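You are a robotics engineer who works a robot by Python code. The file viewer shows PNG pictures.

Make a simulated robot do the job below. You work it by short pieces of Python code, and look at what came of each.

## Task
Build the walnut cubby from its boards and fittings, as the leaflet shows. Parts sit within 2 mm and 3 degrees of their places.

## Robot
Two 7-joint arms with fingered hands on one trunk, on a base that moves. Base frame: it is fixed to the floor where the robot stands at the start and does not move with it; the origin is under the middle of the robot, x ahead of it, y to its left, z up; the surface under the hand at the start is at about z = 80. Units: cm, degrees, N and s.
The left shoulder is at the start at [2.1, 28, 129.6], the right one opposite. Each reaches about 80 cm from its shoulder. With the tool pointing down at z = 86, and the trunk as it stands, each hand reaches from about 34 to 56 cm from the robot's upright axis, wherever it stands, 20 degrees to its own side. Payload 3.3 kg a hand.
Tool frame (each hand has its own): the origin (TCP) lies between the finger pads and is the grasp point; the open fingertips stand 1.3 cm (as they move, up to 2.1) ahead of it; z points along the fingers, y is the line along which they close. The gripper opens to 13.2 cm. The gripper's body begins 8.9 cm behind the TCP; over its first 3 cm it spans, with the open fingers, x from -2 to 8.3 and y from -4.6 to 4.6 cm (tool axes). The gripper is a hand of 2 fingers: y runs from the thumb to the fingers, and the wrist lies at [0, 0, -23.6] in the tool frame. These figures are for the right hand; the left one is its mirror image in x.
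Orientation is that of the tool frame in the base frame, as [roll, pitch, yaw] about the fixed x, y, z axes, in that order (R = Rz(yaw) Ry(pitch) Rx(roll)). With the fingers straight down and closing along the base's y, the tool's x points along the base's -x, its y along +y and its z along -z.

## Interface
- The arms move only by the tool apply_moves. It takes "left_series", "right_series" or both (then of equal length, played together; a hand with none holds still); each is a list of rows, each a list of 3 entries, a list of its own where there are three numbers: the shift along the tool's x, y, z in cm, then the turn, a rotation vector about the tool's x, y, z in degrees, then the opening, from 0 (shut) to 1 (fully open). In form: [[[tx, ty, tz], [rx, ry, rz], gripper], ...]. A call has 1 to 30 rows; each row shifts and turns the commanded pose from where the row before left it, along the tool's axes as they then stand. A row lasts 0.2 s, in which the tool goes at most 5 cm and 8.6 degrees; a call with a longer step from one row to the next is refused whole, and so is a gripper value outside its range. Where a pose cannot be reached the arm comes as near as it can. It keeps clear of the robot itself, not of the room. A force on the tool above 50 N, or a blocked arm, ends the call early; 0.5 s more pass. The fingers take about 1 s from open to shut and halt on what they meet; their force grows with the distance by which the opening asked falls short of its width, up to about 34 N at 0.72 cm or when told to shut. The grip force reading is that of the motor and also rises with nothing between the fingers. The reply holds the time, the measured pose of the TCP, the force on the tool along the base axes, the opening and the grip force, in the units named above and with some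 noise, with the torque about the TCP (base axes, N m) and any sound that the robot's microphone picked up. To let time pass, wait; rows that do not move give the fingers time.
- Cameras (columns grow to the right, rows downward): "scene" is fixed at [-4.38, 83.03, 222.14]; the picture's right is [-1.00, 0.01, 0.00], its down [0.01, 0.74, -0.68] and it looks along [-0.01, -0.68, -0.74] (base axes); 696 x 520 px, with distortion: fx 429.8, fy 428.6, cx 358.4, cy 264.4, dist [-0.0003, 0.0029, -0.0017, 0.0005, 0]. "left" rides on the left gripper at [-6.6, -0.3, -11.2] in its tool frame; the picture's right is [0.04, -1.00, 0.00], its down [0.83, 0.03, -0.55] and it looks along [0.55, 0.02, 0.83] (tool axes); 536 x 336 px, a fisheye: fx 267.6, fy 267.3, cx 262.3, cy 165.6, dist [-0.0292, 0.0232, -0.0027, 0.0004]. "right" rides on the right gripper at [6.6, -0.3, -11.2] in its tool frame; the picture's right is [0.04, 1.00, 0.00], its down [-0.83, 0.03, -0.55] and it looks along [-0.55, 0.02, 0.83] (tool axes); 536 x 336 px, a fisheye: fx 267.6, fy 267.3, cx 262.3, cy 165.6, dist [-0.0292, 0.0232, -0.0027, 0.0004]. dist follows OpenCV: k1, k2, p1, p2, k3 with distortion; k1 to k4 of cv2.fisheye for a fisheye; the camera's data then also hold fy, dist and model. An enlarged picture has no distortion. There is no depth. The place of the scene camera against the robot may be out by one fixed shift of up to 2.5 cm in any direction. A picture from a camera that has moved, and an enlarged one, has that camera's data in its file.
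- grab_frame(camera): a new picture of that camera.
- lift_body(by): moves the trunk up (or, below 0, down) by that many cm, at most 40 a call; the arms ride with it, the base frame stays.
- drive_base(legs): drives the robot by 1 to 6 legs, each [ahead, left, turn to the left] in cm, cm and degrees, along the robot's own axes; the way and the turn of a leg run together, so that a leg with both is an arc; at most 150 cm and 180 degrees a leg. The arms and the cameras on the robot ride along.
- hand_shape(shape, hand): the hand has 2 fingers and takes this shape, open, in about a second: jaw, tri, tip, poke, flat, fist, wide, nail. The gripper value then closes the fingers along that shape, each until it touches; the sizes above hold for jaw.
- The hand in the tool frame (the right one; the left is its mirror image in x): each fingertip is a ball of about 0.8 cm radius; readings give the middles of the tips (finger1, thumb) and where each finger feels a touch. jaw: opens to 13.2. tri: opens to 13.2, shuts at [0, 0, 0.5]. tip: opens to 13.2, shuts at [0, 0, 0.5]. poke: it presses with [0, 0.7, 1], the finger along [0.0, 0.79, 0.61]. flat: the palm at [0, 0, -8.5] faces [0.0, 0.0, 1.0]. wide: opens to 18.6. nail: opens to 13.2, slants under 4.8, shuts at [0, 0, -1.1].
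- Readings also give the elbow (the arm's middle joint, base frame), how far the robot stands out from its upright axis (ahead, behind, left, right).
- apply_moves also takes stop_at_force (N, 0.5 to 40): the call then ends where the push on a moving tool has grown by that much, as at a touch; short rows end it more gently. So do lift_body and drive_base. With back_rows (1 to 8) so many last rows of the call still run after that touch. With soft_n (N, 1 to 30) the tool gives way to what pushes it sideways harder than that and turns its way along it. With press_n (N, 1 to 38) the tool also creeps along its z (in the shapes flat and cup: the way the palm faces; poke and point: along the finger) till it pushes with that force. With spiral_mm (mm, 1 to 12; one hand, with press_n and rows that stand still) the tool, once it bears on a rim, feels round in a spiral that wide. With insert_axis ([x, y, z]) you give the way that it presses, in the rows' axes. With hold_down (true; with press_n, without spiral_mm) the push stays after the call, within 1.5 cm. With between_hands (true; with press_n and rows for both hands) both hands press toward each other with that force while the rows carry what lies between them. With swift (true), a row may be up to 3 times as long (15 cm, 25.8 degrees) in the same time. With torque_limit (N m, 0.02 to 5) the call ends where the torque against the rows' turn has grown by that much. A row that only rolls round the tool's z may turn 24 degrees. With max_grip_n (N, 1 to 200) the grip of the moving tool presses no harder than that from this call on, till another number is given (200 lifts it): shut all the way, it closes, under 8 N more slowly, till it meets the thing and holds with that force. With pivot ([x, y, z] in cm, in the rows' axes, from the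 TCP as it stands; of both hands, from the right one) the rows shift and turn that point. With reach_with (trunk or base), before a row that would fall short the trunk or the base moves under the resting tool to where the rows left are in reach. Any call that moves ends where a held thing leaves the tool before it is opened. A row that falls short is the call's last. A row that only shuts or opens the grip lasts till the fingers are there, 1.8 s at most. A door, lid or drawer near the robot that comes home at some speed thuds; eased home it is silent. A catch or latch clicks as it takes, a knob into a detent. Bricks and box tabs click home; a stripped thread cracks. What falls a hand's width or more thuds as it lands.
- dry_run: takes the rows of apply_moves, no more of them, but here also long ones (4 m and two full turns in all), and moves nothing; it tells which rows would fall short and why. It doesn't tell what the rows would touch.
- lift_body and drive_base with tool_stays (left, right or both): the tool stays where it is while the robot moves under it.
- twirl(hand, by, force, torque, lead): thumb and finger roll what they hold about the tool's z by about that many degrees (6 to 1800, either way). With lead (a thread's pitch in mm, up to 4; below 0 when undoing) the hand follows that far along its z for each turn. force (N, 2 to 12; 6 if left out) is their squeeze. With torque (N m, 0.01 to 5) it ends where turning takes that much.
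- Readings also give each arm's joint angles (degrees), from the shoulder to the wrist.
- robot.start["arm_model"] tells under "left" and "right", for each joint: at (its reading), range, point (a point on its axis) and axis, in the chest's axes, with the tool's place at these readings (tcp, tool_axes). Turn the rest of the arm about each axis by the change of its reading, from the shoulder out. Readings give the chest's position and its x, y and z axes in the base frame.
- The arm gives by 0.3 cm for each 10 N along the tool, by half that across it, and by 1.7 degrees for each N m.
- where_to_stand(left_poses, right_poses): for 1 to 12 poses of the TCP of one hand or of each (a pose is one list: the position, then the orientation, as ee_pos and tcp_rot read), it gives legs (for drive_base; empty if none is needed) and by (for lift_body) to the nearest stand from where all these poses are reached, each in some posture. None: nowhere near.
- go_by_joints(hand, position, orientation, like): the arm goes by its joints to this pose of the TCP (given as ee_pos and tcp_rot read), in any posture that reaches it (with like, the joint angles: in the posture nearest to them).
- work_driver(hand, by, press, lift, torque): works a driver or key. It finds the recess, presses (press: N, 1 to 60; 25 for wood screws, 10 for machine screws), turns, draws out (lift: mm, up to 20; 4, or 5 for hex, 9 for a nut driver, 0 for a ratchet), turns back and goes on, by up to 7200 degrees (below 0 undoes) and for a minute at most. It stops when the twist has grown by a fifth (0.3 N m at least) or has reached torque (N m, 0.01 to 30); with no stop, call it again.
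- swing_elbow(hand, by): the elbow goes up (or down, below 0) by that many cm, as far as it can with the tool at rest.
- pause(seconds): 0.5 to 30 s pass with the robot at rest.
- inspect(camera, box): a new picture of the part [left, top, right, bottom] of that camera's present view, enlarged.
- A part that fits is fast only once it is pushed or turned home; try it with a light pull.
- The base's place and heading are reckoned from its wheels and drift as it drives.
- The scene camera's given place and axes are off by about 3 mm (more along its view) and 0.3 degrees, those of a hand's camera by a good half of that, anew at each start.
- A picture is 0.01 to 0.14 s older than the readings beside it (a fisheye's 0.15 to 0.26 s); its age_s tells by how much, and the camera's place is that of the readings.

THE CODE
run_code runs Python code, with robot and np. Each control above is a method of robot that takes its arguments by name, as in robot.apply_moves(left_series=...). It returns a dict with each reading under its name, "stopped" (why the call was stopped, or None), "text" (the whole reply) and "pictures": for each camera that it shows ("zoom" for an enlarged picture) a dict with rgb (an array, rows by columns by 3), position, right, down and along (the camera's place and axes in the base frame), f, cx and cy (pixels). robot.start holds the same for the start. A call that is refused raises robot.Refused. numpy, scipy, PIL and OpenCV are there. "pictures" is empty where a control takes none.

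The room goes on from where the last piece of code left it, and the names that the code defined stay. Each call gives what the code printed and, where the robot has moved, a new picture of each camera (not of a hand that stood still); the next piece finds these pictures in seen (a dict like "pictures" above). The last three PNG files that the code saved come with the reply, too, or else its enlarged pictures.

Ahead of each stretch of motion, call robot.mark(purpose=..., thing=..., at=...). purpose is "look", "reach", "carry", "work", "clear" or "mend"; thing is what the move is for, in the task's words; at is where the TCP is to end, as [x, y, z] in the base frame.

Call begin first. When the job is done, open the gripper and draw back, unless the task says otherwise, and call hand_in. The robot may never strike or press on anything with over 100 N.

Request:
begin()

```text
The code runs in /workdir/runs/start0.
clock: 0.0
left_ee_pos: [28.2, -3.27, 113.37]
left_tcp_rot: [180.0, -0.2, -180.0]
left_wrist_force: [-0.3, -0.2, 0.1]
left_ft_torque: [0.03, -0.02, 0.05]
left_opening: 13.18
left_grip_force: 0.1
left_shape: jaw
left_fingertips: [[0.01, 7.45, 0.5], [-0.06, -7.51, 0.41]]
left_joint angles: [121.4, -15.0, -89.3, 86.8, -83.7, 30.1, -76.3]
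left_elbow: [25.37, 17.87, 143.7]
right_ee_pos: [29.84, -38.21, 112.63]
right_tcp_rot: [-180.0, 0.0, 180.0]
right_wrist_force: [-0.6, 0.7, -0.2]
right_ft_torque: [0.03, 0.03, 0.01]
right_opening: 13.19
right_grip_force: 0.0
right_shape: jaw
right_fingertips: [[0.08, 7.35, 0.54], [0.03, -7.38, 0.49]]
right_joint angles: [-18.7, 133.8, 25.5, 126.2, -62.8, 31.7, 61.4]
right_elbow: [11.49, -47.87, 148.7]
trunk travel left (down, up): [-57.7, 18.4]
robot x, y, heading: [0.26, -0.11, 0.0]
stands out: [37.4, 28.0, 34.1, 56.0]
chest position: [0.46, -0.27, 129.57]
chest axes: [[0.9999, 0.0, -0.01], [0.0, 1.0, 0.0021], [0.01, -0.0021, 0.9999]]
at 0 s; pictures: scene, right, left
```

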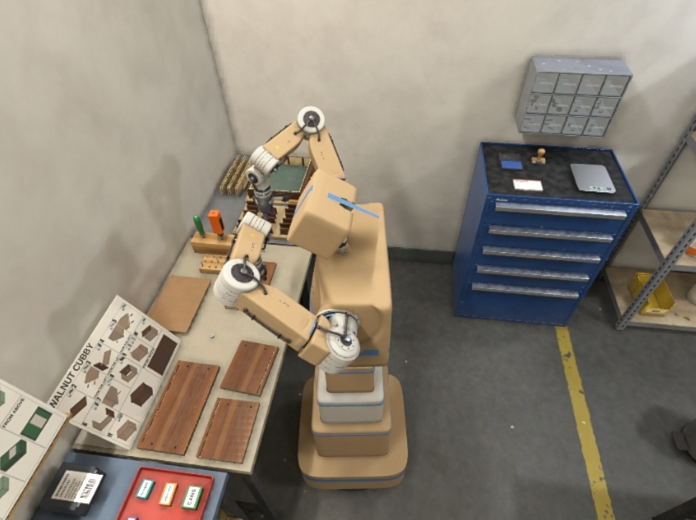

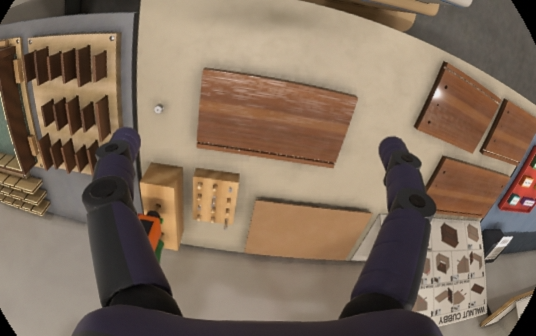

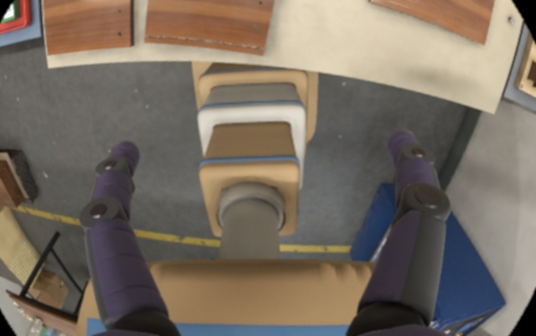

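```python
from PIL import Image
import cv2
def save(p,name,scale=1):
    im=Image.fromarray(p['rgb'])
    if scale!=1: im=im.resize((int(im.width*scale),int(im.height*scale)),Image.LANCZOS)
    im.save(name)
r=robot.inspect(camera='scene',box=[40,290,190,455])
print(r['text']); z=r['pictures']['zoom']; print({k:v for k,v in z.items() if k!='rgb'}, z['rgb'].shape)
save(z,'a.png')
r=robot.inspect(camera='scene',box=[130,190,320,480]); save(r['pictures']['zoom'],'b.png')
r=robot.inspect(camera='right',box=[400,200,510,336]); save(r['pictures']['zoom'],'c.png')
print(robot.start.keys())
print(robot.start['arm_model'])
```

```text
3.11 times; it has an f, cx and cy of its own
{'position': array([ -4.38,  83.03, 222.14]), 'right': array([-0.9999,  0.0116,  0.    ]), 'down': array([ 0.0085,  0.7361, -0.6768]), 'along': array([-0.0078, -0.6767, -0.7362]), 'f': 1338.4, 'cx': 1106.6, 'cy': -80.4, 'age_s': 0.092} (517, 696, 3)
dict_keys(['stopped', 'text', 'clock', 'left_ee_pos', 'left_tcp_rot', 'left_wrist_force', 'left_ft_torque', 'left_opening', 'left_grip_force', 'left_shape', 'left_fingertips', 'left_joint angles', 'left_elbow', 'right_ee_pos', 'right_tcp_rot', 'right_wrist_force', 'right_ft_torque', 'right_opening', 'right_grip_force', 'right_shape', 'right_fingertips', 'right_joint angles', 'right_elbow', 'trunk travel left (down, up)', 'robot x, y, heading', 'stands out', 'chest position', 'chest axes', 'pictures', 'arm_model'])
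{'left': {'at': [121.42, -15.02, -89.26, 86.76, -83.73, 30.15, -76.32], 'range': [[-66.0, 170.0], [-23.0, 147.0], [-147.0, 147.0], [2.0, 144.0], [-84.0, 84.0], [-115.0, 115.0], [-172.0, 172.0]], 'point': [[1.62, 21.69, 0.05], [1.62, 28.3, 0.03], [8.81, 26.04, 4.46], [24.94, 18.04, 14.43], [23.72, -1.92, 14.03], [27.24, -2.78, 7.95], [27.31, -2.79, 2.45]], 'axis': [[0.0, -1.0, 0.0021], [-0.5238, 0.0018, 0.8518], [-0.8227, 0.2582, -0.5064], [0.5209, -0.0144, -0.8535], [-0.8343, 0.2031, -0.5126], [0.2366, 0.9716, 0.0], [-0.0116, 0.0029, 0.9999]], 'slides': [False, False, False, False, False, False, False], 'tcp': [27.52, -2.85, -15.68], 'tool_axes': [[-0.9999, 0.0, -0.0116], [0.0, 1.0, -0.0028], [0.0116, -0.0029, -0.9999]]}, 'right': {'at': [-18.67, 133.83, 25.49, 126.15, -62.84, 31.69, 61.44], 'range': [[-66.0, 170.0], [-23.0, 147.0], [-147.0, 147.0], [2.0, 144.0], [-84.0, 84.0], [-115.0, 115.0], [-172.0, 172.0]], 'point': [[1.62, -21.14, 0.14], [1.62, -27.75, 0.15], [3.54, -34.04, 5.9], [10.72, -47.87, 19.34], [25.52, -35.84, 13.28], [28.86, -37.64, 7.31], [28.92, -37.66, 1.81]], 'axis': [[0.0, -1.0, 0.0021], [-0.9483, 0.0007, 0.3174], [0.2198, -0.72, 0.6583], [-0.2014, 0.6268, 0.7527], [0.7406, -0.4056, 0.5358], [0.4785, 0.8781, 0.0033], [0.0124, -0.003, -0.9999]], 'slides': [False, False, False, False, False, False, False], 'tcp': [29.15, -37.71, -16.32], 'tool_axes': [[-0.9999, 0.0004, -0.0124], [0.0005, 1.0, -0.003], [0.0124, -0.003, -0.9999]]}}
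at 0 s; pictures: a.png, b.png, c.png
```

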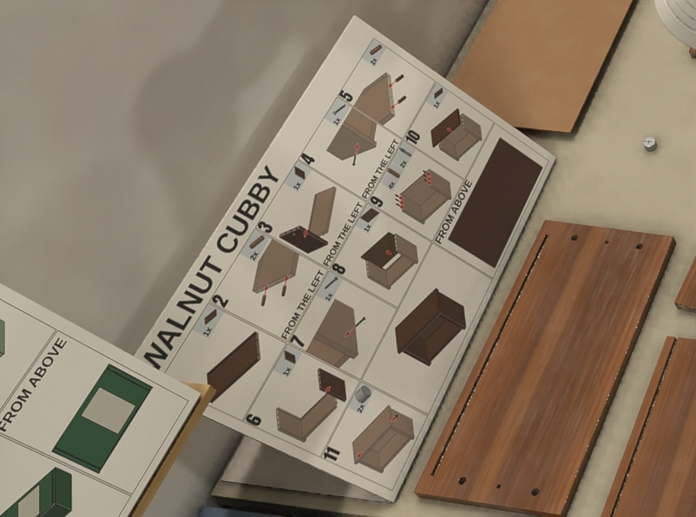

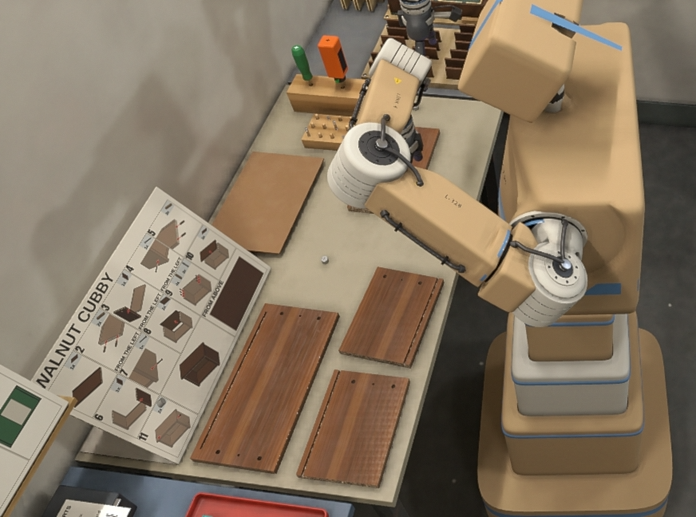

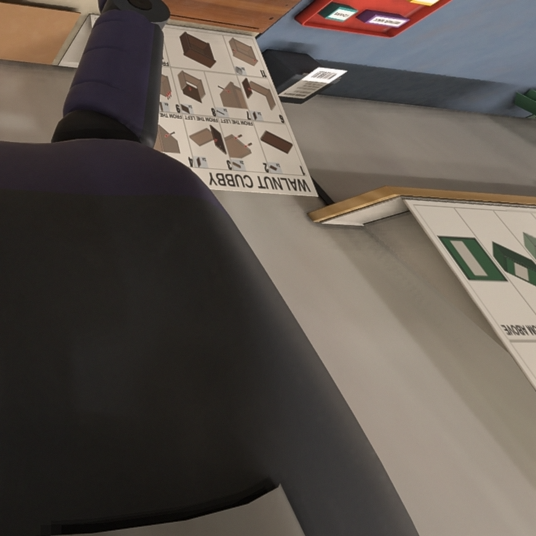

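```python
import numpy as np
from scipy.spatial.transform import Rotation as Rot
def ray(p,u,v):
    model=p.get('model'); 
    if 'dist' in p and p['dist'] is not None:
        K=np.array([[p['f'],0,p['cx']],[0,p.get('fy',p['f']),p['cy']],[0,0,1.]])
        pt=np.array([[[u,v]]],float)
        if model and 'fish' in str(model): q=cv2.fisheye.undistortPoints(pt,K,np.array(p['dist'],float))[0,0]
        else: q=cv2.undistortPoints(pt,K,np.array(p['dist'],float))[0,0]
    else: q=[(u-p['cx'])/p['f'],(v-p['cy'])/p.get('fy',p['f'])]
    d=np.array(p['right'])*q[0]+np.array(p['down'])*q[1]+np.array(p['along'])
    return np.array(p['position'],float),d/np.linalg.norm(d)
def onz(p,u,v,z):
    o,d=ray(p,u,v); return o+d*(z-o[2])/d[2]
def proj(p,X):
    X=np.atleast_2d(np.array(X,float)); 
    M=np.array([p['right'],p['down'],p['along']],float)
    c=(X-np.array(p['position']))@M.T
    if 'dist' in p and p['dist'] is not None:
        K=np.array([[p['f'],0,p['cx']],[0,p.get('fy',p['f']),p['cy']],[0,0,1.]])
        if 'fish' in str(p.get('model')):
            r=np.hypot(c[:,0],c[:,1]); th=np.arctan2(r,c[:,2]); k=p['dist']
            td=th*(1+k[0]*th**2+k[1]*th**4+k[2]*th**6+k[3]*th**8)
            s=td/np.maximum(r,1e-9)
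            return np.c_[K[0,0]*c[:,0]*s+K[0,2],K[1,1]*c[:,1]*s+K[1,2]]
        return cv2.projectPoints(c.reshape(-1,1,3),np.zeros(3),np.zeros(3),K,np.array(p['dist'],float))[0].reshape(-1,2)
    return np.c_[p['f']*c[:,0]/c[:,2]+p['cx'],p.get('fy',p['f'])*c[:,1]/c[:,2]+p['cy']]
def zoom(cam,box):
    return robot.inspect(camera=cam,box=[int(b) for b in box])['pictures']['zoom']
for k,v in robot.start['pictures'].items(): print(k,{a:b for a,b in v.items() if a!='rgb'})
z0=zoom('scene',[40,290,190,455])
# leaflet corners in that zoom: TL, TR, BR, BL
TL=(127,379);TR=(356,16);BR=(556,160);BL=(393,502)
def z2s(z,u,v):
    o,d=ray(z,u,v); return proj(robot.start['pictures']['scene'],o+100*d)[0]
cs=np.array([z2s(z0,*c) for c in (TL,TR,BR,BL)]); print(cs)
W,Hh=1800,1200
Hm=cv2.getPerspectiveTransform(np.float32([[0,0],[W,0],[W,Hh],[0,Hh]]),np.float32([TL,TR,BR,BL]))
out=np.zeros((Hh,W,3),np.float32);wt=np.zeros((Hh,W,1),np.float32)
gx,gy=np.meshgrid(np.arange(W),np.arange(Hh))
q=cv2.perspectiveTransform(np.dstack([gx,gy]).astype(np.float32),Hm)
nx=(q[...,0]-z0['cx'])/z0['f']; ny=(q[...,1]-z0['cy'])/z0['f']
for l in (40,75,110):
  for t in (285,320,355,390):
    z=zoom('scene',[l,t,l+80,t+62])
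    mx=(nx*z['f']+z['cx']).astype(np.float32); my=(ny*z['f']+z['cy']).astype(np.float32)
    h,w=z['rgb'].shape[:2]
    m=((mx>2)&(mx<w-3)&(my>2)&(my<h-3))[...,None]
    out+=cv2.remap(z['rgb'],mx,my,cv2.INTER_CUBIC)*m; wt+=m
print(z['f'],z['rgb'].shape,z['along'])
leaf=(out/np.maximum(wt,1)).astype(np.uint8)
Image.fromarray(leaf).save('a.png')
```

```text
scene {'position': array([ -4.38,  83.03, 222.14]), 'right': array([-0.9999,  0.0116,  0.    ]), 'down': array([ 0.0085,  0.7361, -0.6768]), 'along': array([-0.0078, -0.6767, -0.7362]), 'f': 429.8, 'cx': 358.4, 'cy': 264.4, 'fy': 428.6, 'dist': array([-0.0003,  0.0029, -0.0017,  0.0005,  0.    ]), 'model': 'radial', 'age_s': 0.092}
right {'position': array([ 23.27, -38.52, 123.96]), 'right': array([-4.030e-02,  9.992e-01,  4.000e-04]), 'down': array([0.8328, 0.0334, 0.5527]), 'along': array([ 0.5522,  0.0227, -0.8334]), 'f': 267.6, 'cx': 262.3, 'cy': 165.6, 'fy': 267.3, 'dist': array([-0.0292,  0.0232, -0.0027,  0.0004]), 'model': 'fisheye', 'age_s': 0.254}
left {'position': array([ 34.76,  -3.66, 124.69]), 'right': array([-0.0419, -0.9992, -0.0013]), 'down': array([-0.8324,  0.0341,  0.5531]), 'along': array([-0.5526,  0.0243, -0.8331]), 'f': 267.6, 'cx': 262.3, 'cy': 165.6, 'fy': 267.3, 'dist': array([-0.0292,  0.0232, -0.0027,  0.0004]), 'model': 'fisheye', 'age_s': 0.16}
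[[ 44.24755458 410.92334108]
 [117.57186262 295.04038092]
 [181.79432483 341.18537737]
 [129.69675769 450.28998881]]
3561.3 (517, 696, 3) [-0.0078 -0.6767 -0.7362]
at 0 s; pictures: a.png
```

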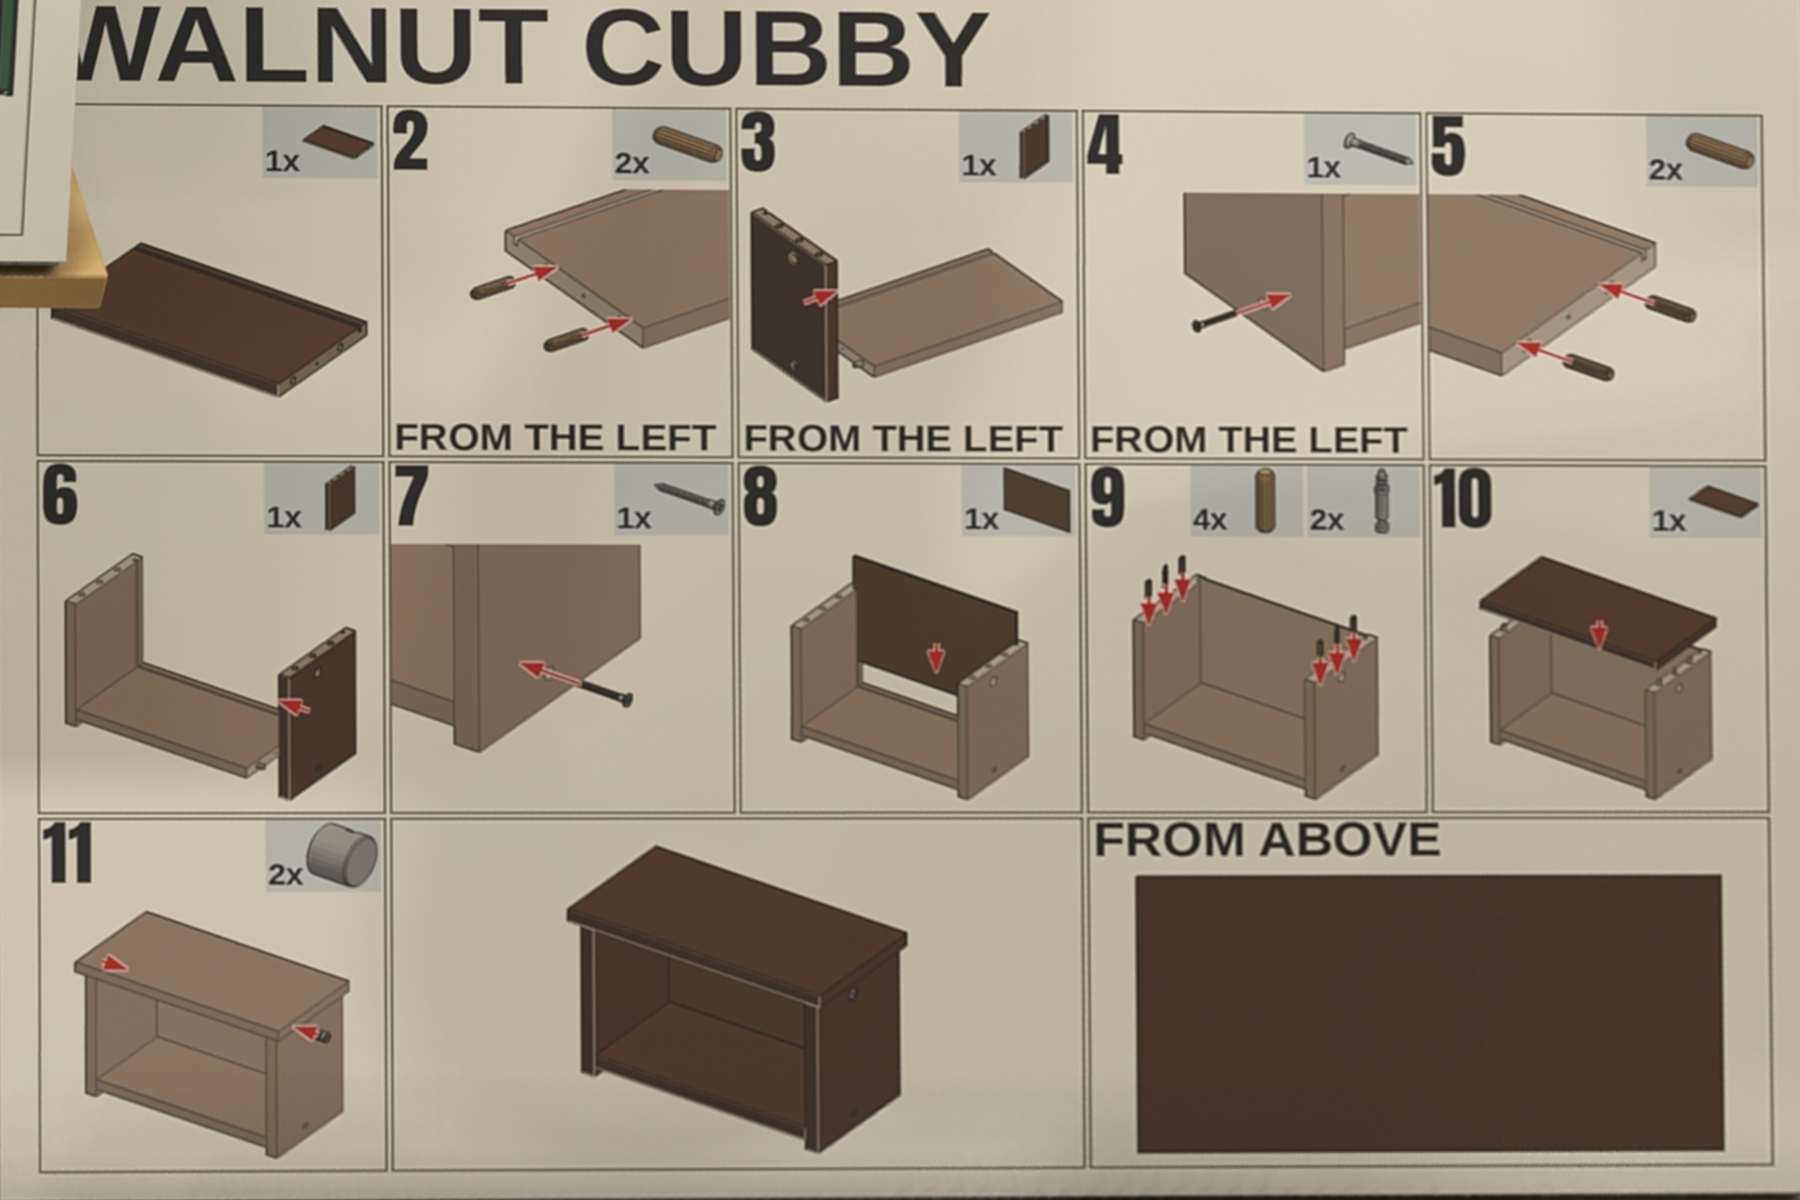

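```python
save(zoom('right',[130,150,260,260]),'a.png')
save(zoom('right',[180,50,370,180]),'b.png')
save(zoom('scene',[180,200,250,285]),'c.png')
```

```text
at 0 s; pictures: a.png, b.png, c.png
```

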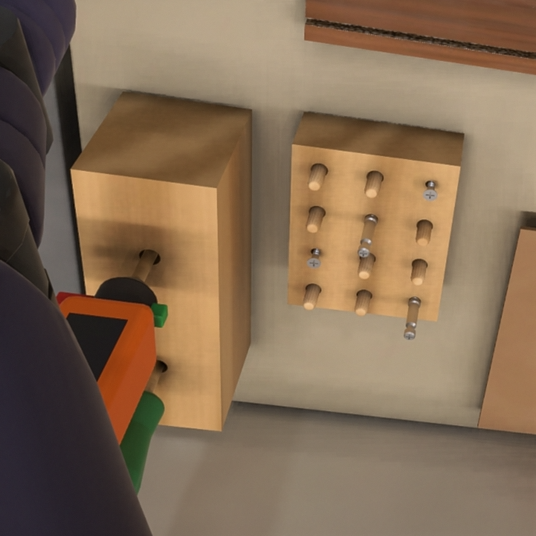

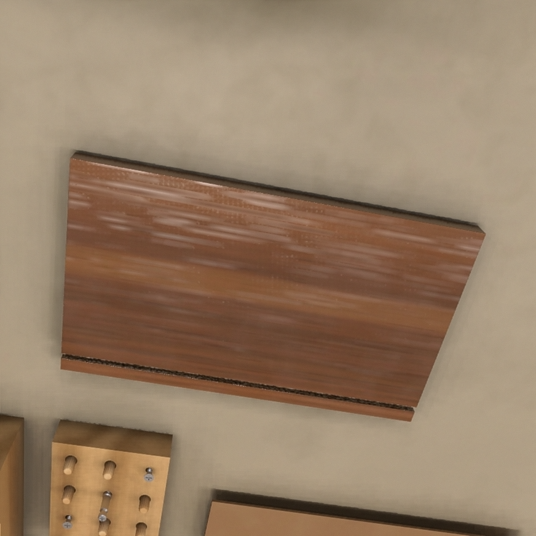

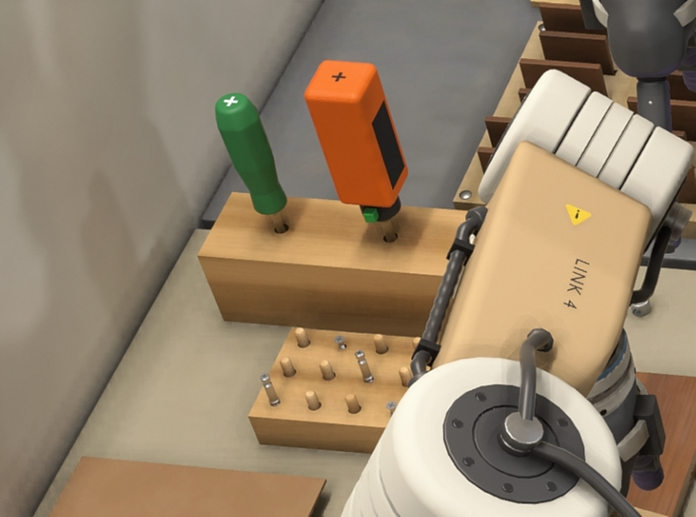

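```python
save(zoom('scene',[200,330,290,400]),'a.png',1.5)
save(zoom('scene',[185,392,275,470]),'b.png',1.5)
save(zoom('scene',[125,355,235,465]),'c.png',1.5)
```

```text
at 0 s; pictures: a.png, b.png, c.png
```

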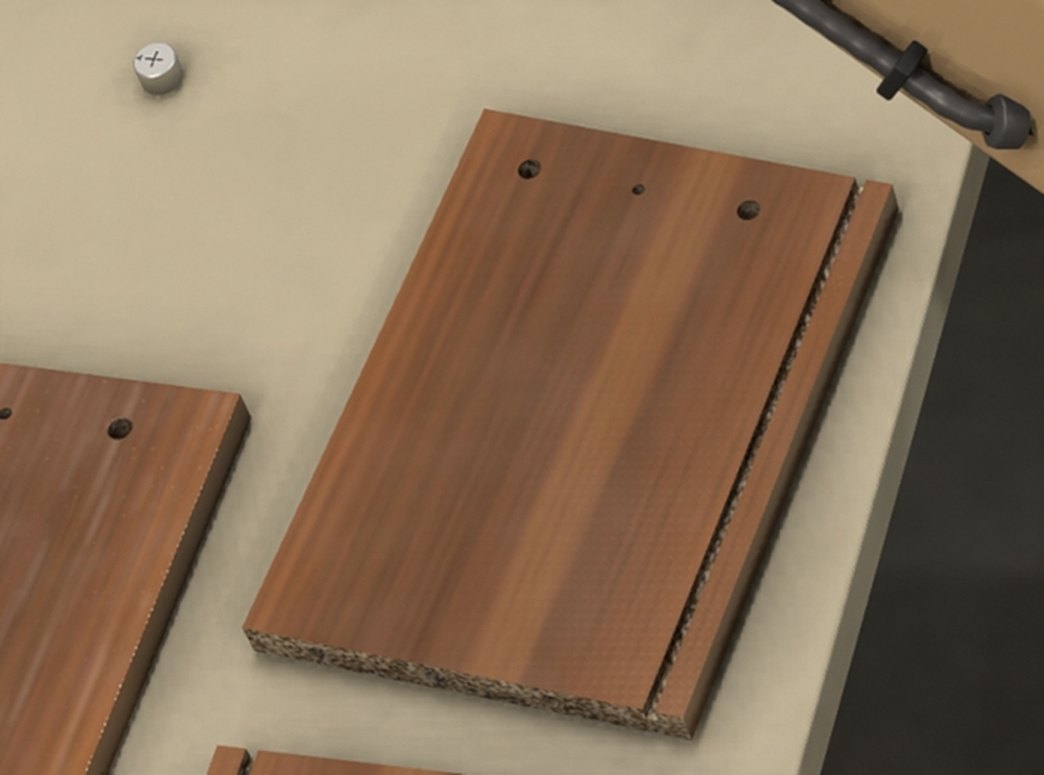

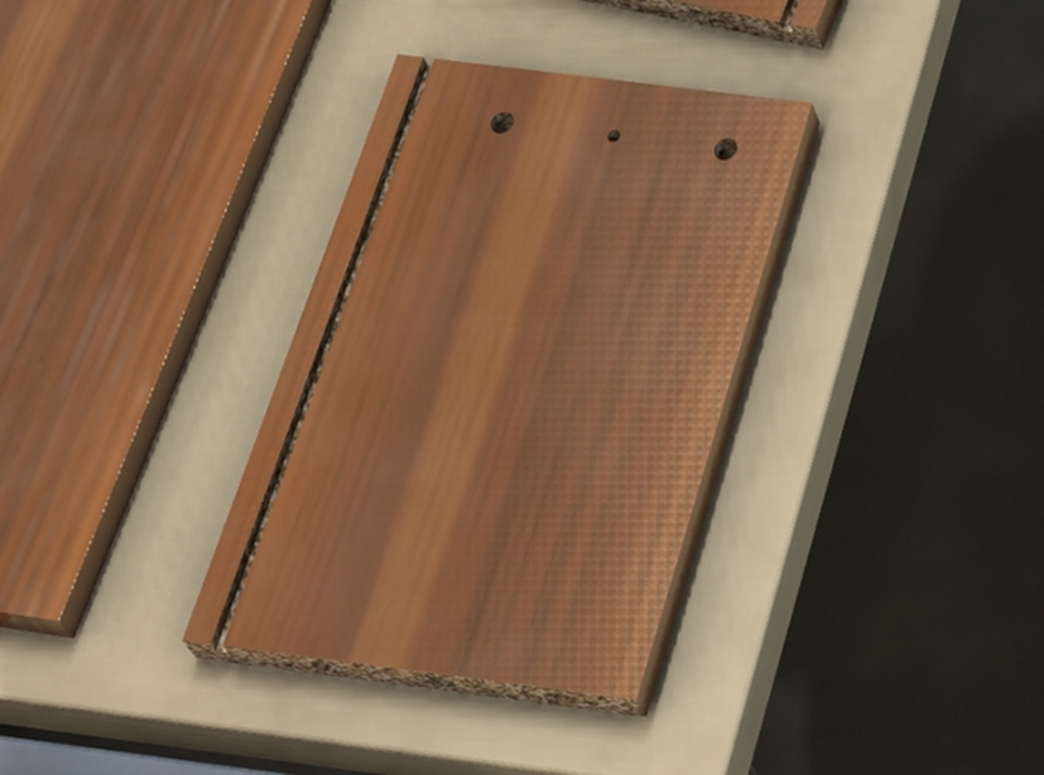

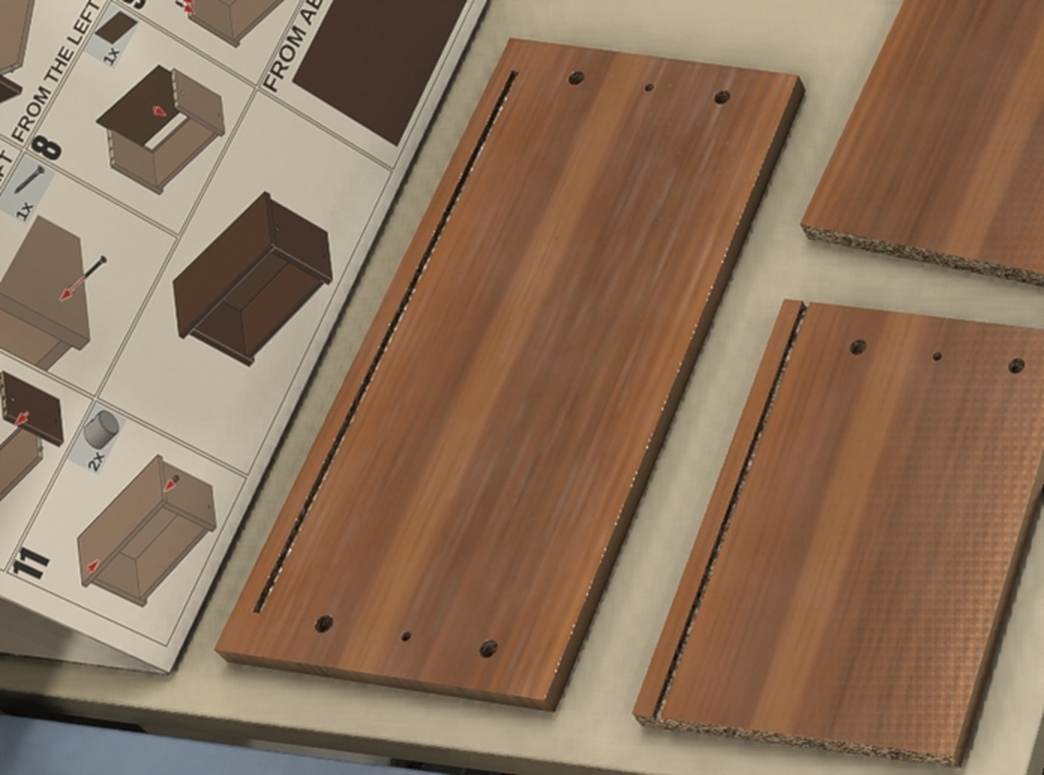

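```python
import time
from PIL import ImageDraw
def ortho(p,x0,x1,y0,y1,z,res=10,grid=5):
    # picture: up = +x, left = +y
    xs=np.arange(x1,x0,-1/res); ys=np.arange(y1,y0,-1/res)
    Y,X=np.meshgrid(ys,xs)
    uv=proj(p,np.c_[X.ravel(),Y.ravel(),np.full(X.size,z)]).astype(np.float32)
    im=cv2.remap(p['rgb'],uv[:,0].reshape(X.shape),uv[:,1].reshape(X.shape),cv2.INTER_CUBIC)
    im=Image.fromarray(im); d=ImageDraw.Draw(im)
    if grid:
        for x in np.arange(np.ceil(x0/grid)*grid,x1,grid):
            d.line([(0,(x1-x)*res),(8,(x1-x)*res)],fill=(255,255,0)); d.text((10,(x1-x)*res-5),'%g'%x,fill=(255,255,0))
            for y in np.arange(np.ceil(y0/grid)*grid,y1,grid):
                u,v=(y1-y)*res,(x1-x)*res
                d.line([(u-2,v),(u+2,v)],fill=(0,255,255)); d.line([(u,v-2),(u,v+2)],fill=(0,255,255))
        for y in np.arange(np.ceil(y0/grid)*grid,y1,grid):
            d.text(((y1-y)*res-8,2),'%g'%y,fill=(255,255,0))
    return im
S=robot.start['pictures']
ortho(S['scene'],15,95,-80,65,81.6,res=9).save('a.png')
ortho(S['right'],15,95,-80,65,81.6,res=9).save('b.png')
ortho(S['left'],15,55,-80,65,81.6,res=9).save('c.png')
```

```text
at 0 s; pictures: a.png, b.png, c.png
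```

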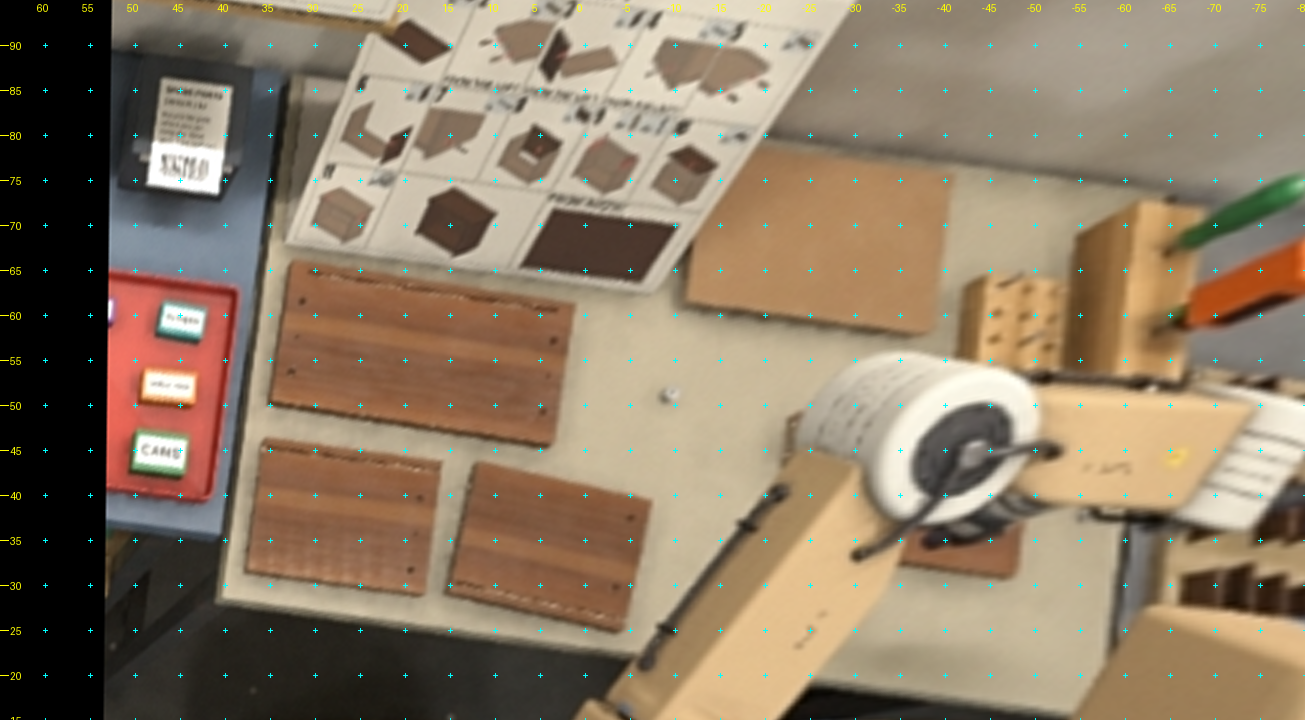

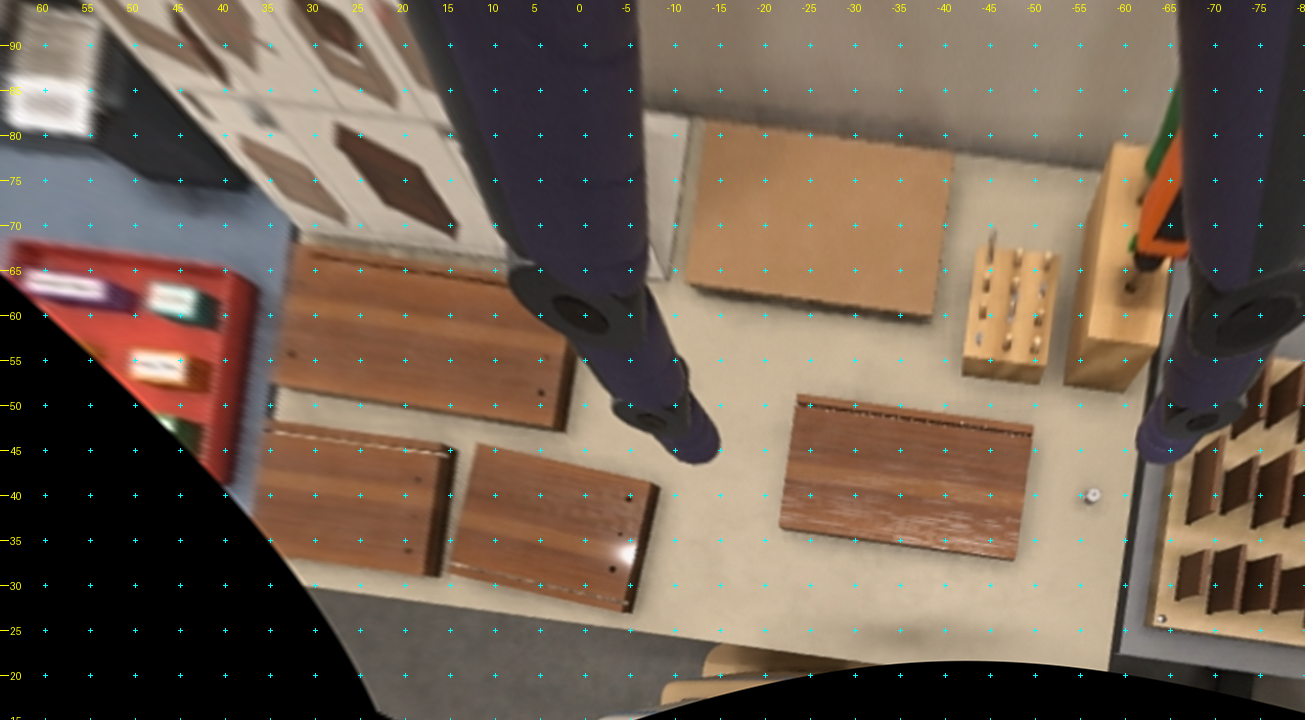

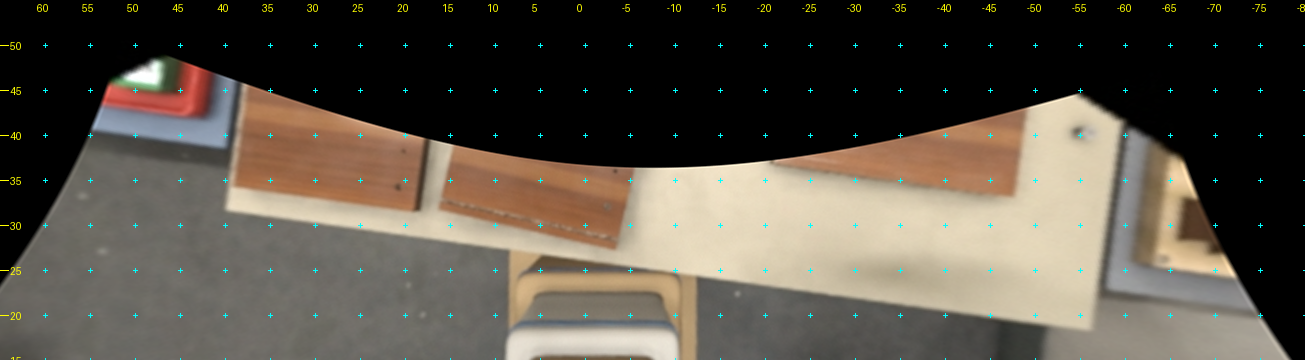

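```python
Z={}
def Zs(name,cam,box,f=None,scale=1):
    Z[name]=zoom(cam,box)
    if f: save(Z[name],f,scale)
    return Z[name]
Zs('rA','right',[410,50,520,165],'a.png',2)
Zs('lA','left',[130,0,290,70],'b.png',2)
Zs('lB','left',[30,0,150,75],'c.png',2)
for k in Z: print(k,{a:b for a,b in Z[k].items() if a!='rgb'})
```

```text
rA {'position': array([ 23.27, -38.52, 123.96]), 'right': array([-4.030e-02,  9.992e-01,  4.000e-04]), 'down': array([0.8328, 0.0334, 0.5527]), 'along': array([ 0.5522,  0.0227, -0.8334]), 'f': 527.2, 'cx': -327.7, 'cy': 462.4, 'age_s': 0.254}
lA {'position': array([ 34.76,  -3.66, 124.69]), 'right': array([-0.0419, -0.9992, -0.0013]), 'down': array([-0.8324,  0.0341,  0.5531]), 'along': array([-0.5526,  0.0243, -0.8331]), 'f': 701.7, 'cx': 450.9, 'cy': 682.7, 'age_s': 0.16}
lB {'position': array([ 34.76,  -3.66, 124.69]), 'right': array([-0.0419, -0.9992, -0.0013]), 'down': array([-0.8324,  0.0341,  0.5531]), 'along': array([-0.5526,  0.0243, -0.8331]), 'f': 520.9, 'cx': 780.5, 'cy': 645.1, 'age_s': 0.16}
at 0 s; pictures: a.png, b.png, c.png
```

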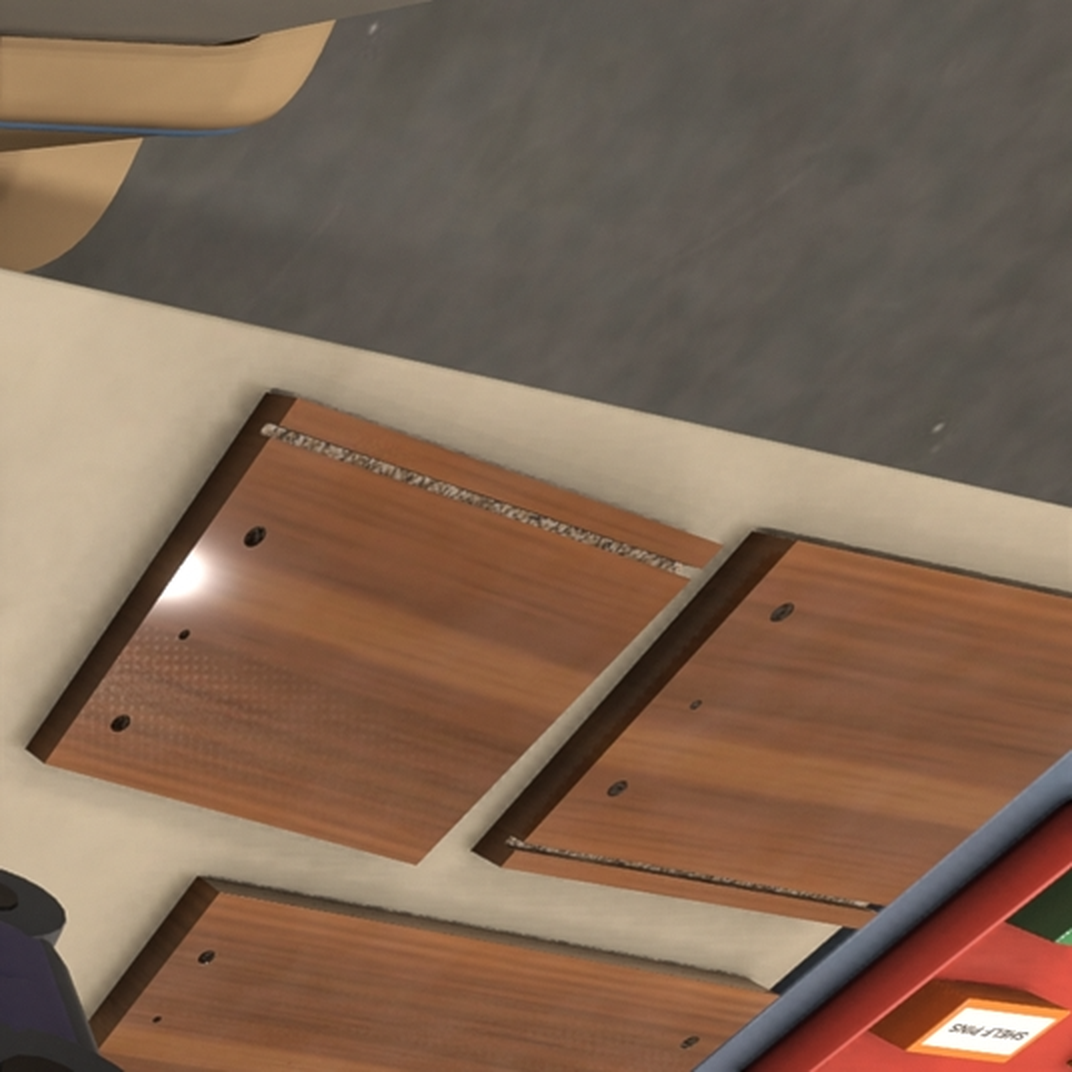

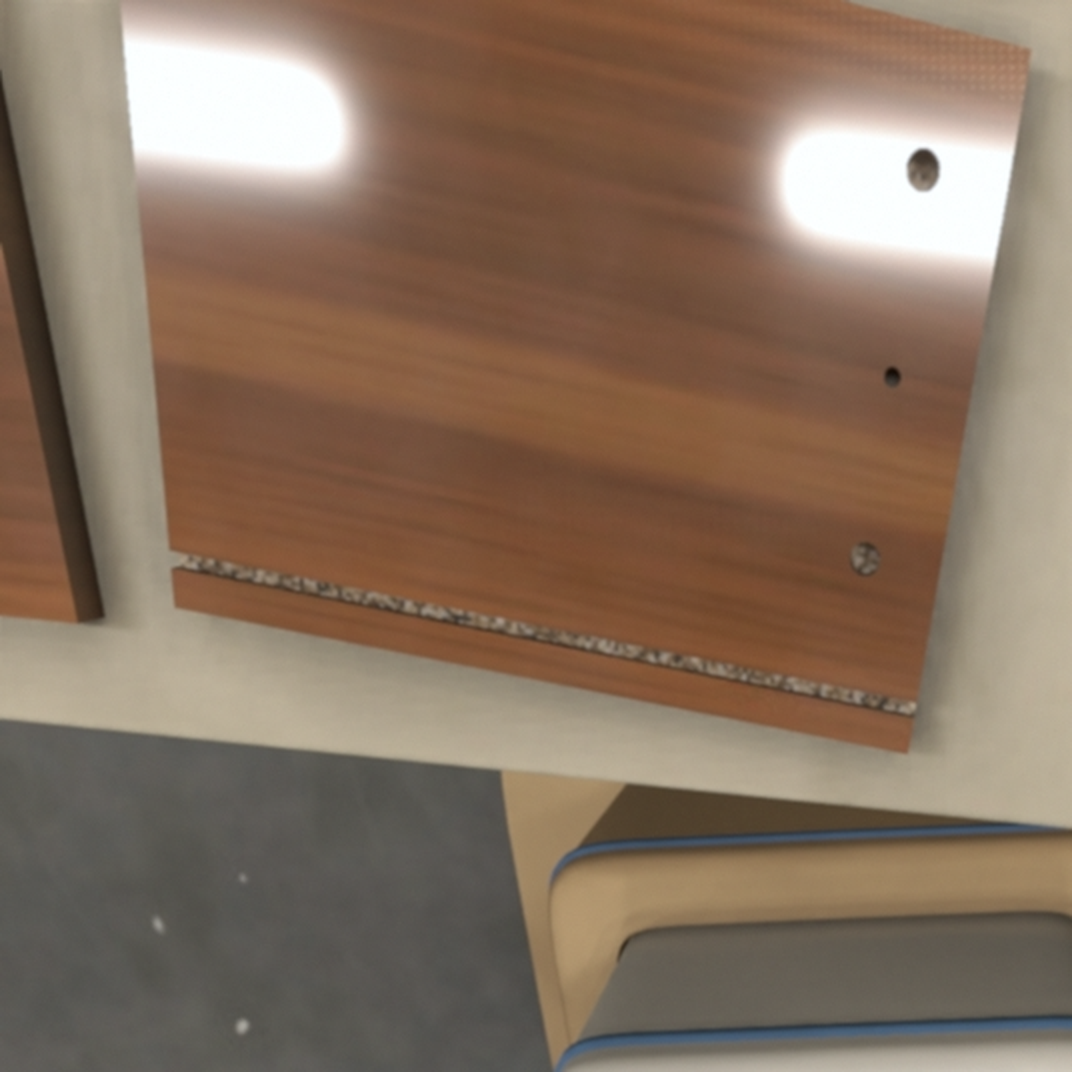

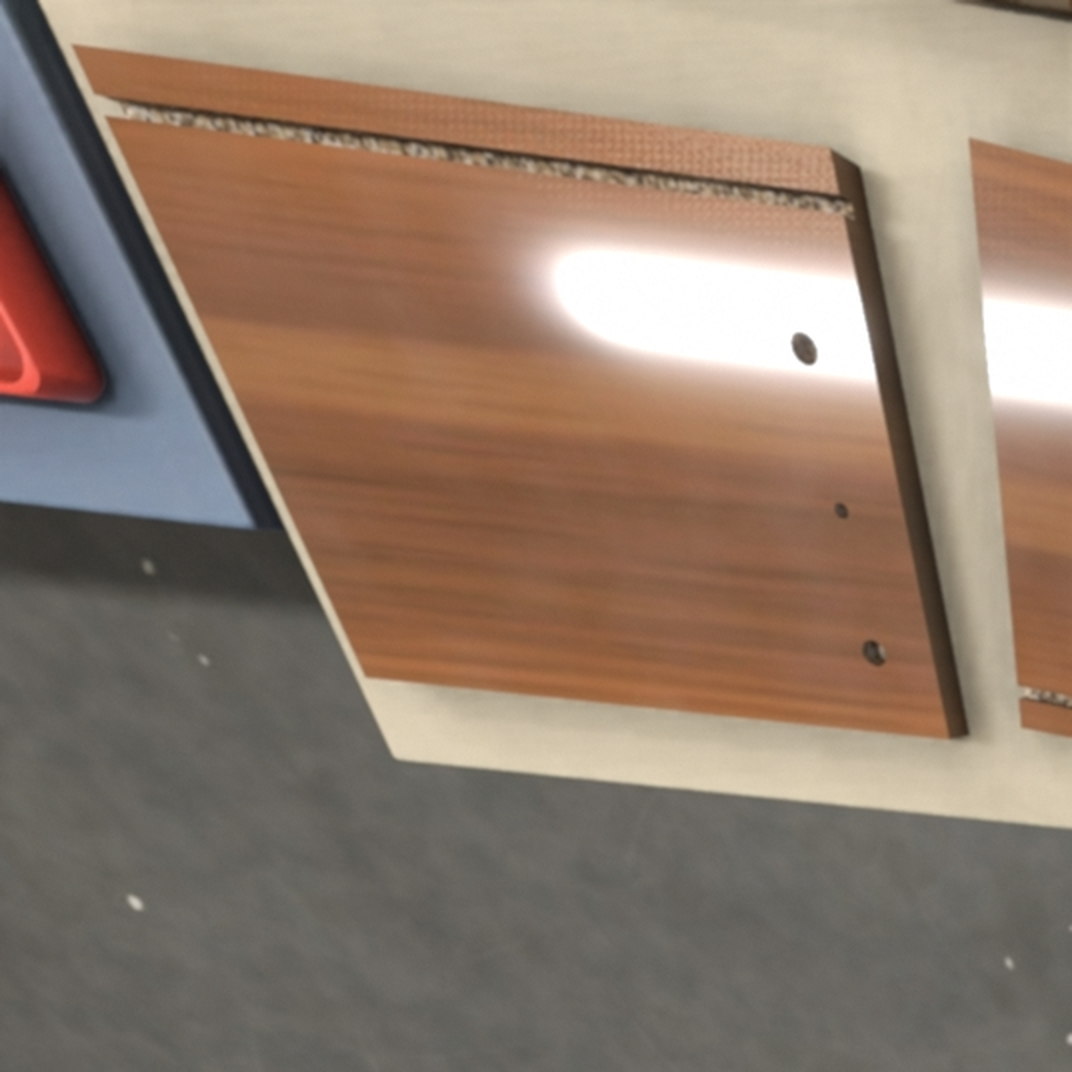

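```python
def tri(obs):
    A=np.zeros((3,3));b=np.zeros(3);rs=[]
    for p,u,v in obs:
        o,d=ray(p,u,v);M=np.eye(3)-np.outer(d,d);A+=M;b+=M@o;rs.append((o,M))
    X=np.linalg.solve(A,b)
    return X,[round(float(np.linalg.norm(M@(X-o))),3) for o,M in rs]
np.set_printoptions(precision=2,suppress=True,linewidth=150)
Zs('sA','scene',[200,330,290,400]);Zs('sB','scene',[185,392,275,470]);Zs('sT','scene',[125,355,235,465])
SC={'rA':2,'lA':2,'lB':2,'sA':1.5,'sB':1.5,'sT':1.5}
def ob(n,u,v): s=SC.get(n,1); return (Z[n],u/s,v/s)
F={
'A_h1':[('rA',120.5,723),('lA',923,169),('sA',529,168.5)],
'A_hm':[('rA',184,634.5),('lA',892,376.5),('sA',638.5,189)],
'A_h2':[('rA',255,536.5),('lA',865,558),('sA',748.5,210)],
'A_c1':[('rA',46,763),('lA',1030,49),('sA',485,109)],
'A_c2':[('rA',296,398),('lA',908,753),('sA',892,184)],
'A_c3':[('lA',175,607),('sA',688,722)],
'A_c4':[('rA',418,864),('lB',970,138),('sA',243,627)],
'B_h1':[('rA',617,788),('lB',804,348),('sB',502,122.5)],
'B_hm':[('rA',695.5,705),('lB',841,510.5),('sB',614,135.5)],
'B_h2':[('rA',781.5,612),('lB',874,652.5),('sB',725.5,149)],
'B_c1':[('rA',502,866),('lB',831,148),('sB',398,55)],
'B_c2':[('rA',796,540),('lB',948,738),('sB',812,103)],
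'B_c3':[('lB',365,677),('sB',638,702)],
'B_c4':[('lB',73,44),('sB',184,640)],
'B_c1low':[('rA',471,850),('lB',861,167)],
'B_c2low':[('rA',753,530),('lB',968,735)],
}
for k,o in F.items():
    oo=[ob(*x) for x in o if x[0][0]!='s']
    if len(oo)>1: print(k,*tri(oo))
```

```text
A_h1 [39.9  -4.3  81.19] [0.082, 0.082]
A_hm [35.94 -3.39 81.16] [0.039, 0.039]
A_h2 [31.99 -2.48 81.17] [0.025, 0.025]
A_c1 [41.87 -6.81 81.27] [0.103, 0.103]
A_c2 [27.1  -3.46 81.13] [0.024, 0.024]
A_c4 [46.5  13.17 80.87] [0.152, 0.152]
B_h1 [42.33 20.2  80.55] [0.08, 0.08]
B_hm [38.25 20.74 80.59] [0.027, 0.027]
B_h2 [34.17 21.3  80.57] [0.009, 0.009]
B_c1 [46.51 17.36 80.75] [0.15, 0.15]
B_c2 [31.36 19.65 80.54] [0.002, 0.002]
B_c1low [46.54 17.4  79.11] [0.125, 0.125]
B_c2low [31.32 19.64 79.  ] [0.015, 0.015]
at 0 s; pictures: 027_zoom.png, 028_zoom.png, 029_zoom.png
```

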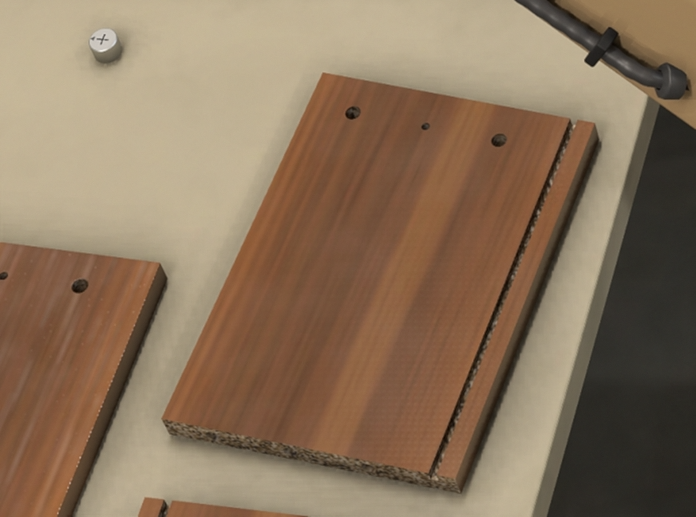

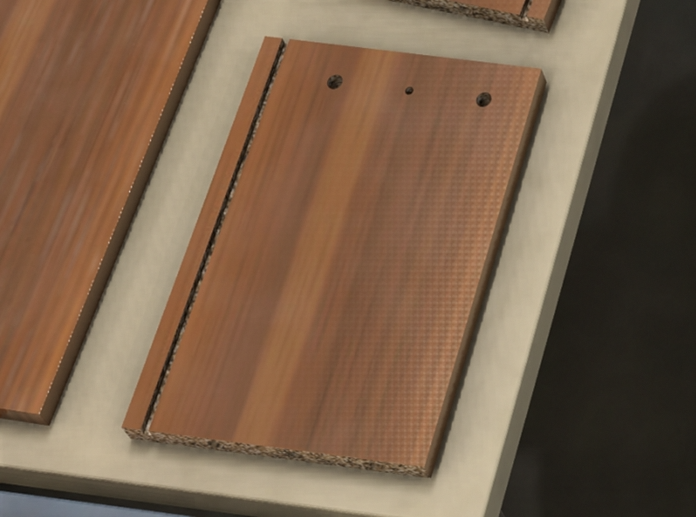

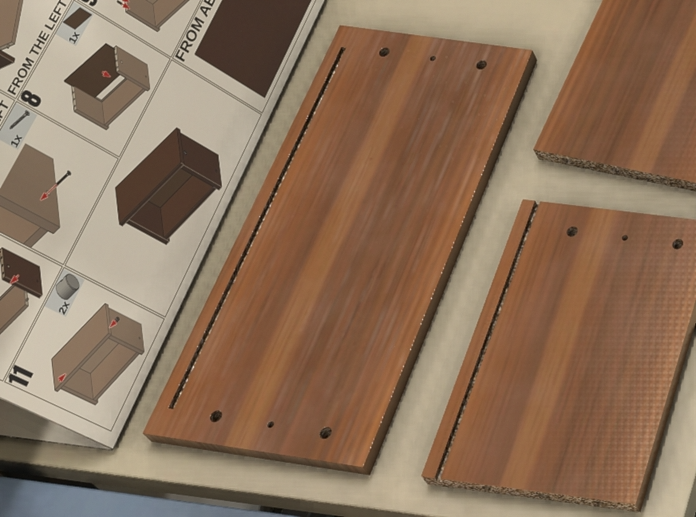

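```python
save(zoom('scene',[235,170,305,240]),'a.png',1.3)
im=np.hstack([cv2.resize(zoom('right',[145,95,173,123])['rgb'],(517,517)),zoom('scene',[203,328,223,344])['rgb']])
Image.fromarray(im).save('b.png')
im=np.hstack([zoom('right',[60,110,200,320])['rgb'],zoom('right',[330,110,470,320])['rgb']])
Image.fromarray(im).save('c.png')
```

```text
at 0 s; pictures: a.png, b.png, c.png
```

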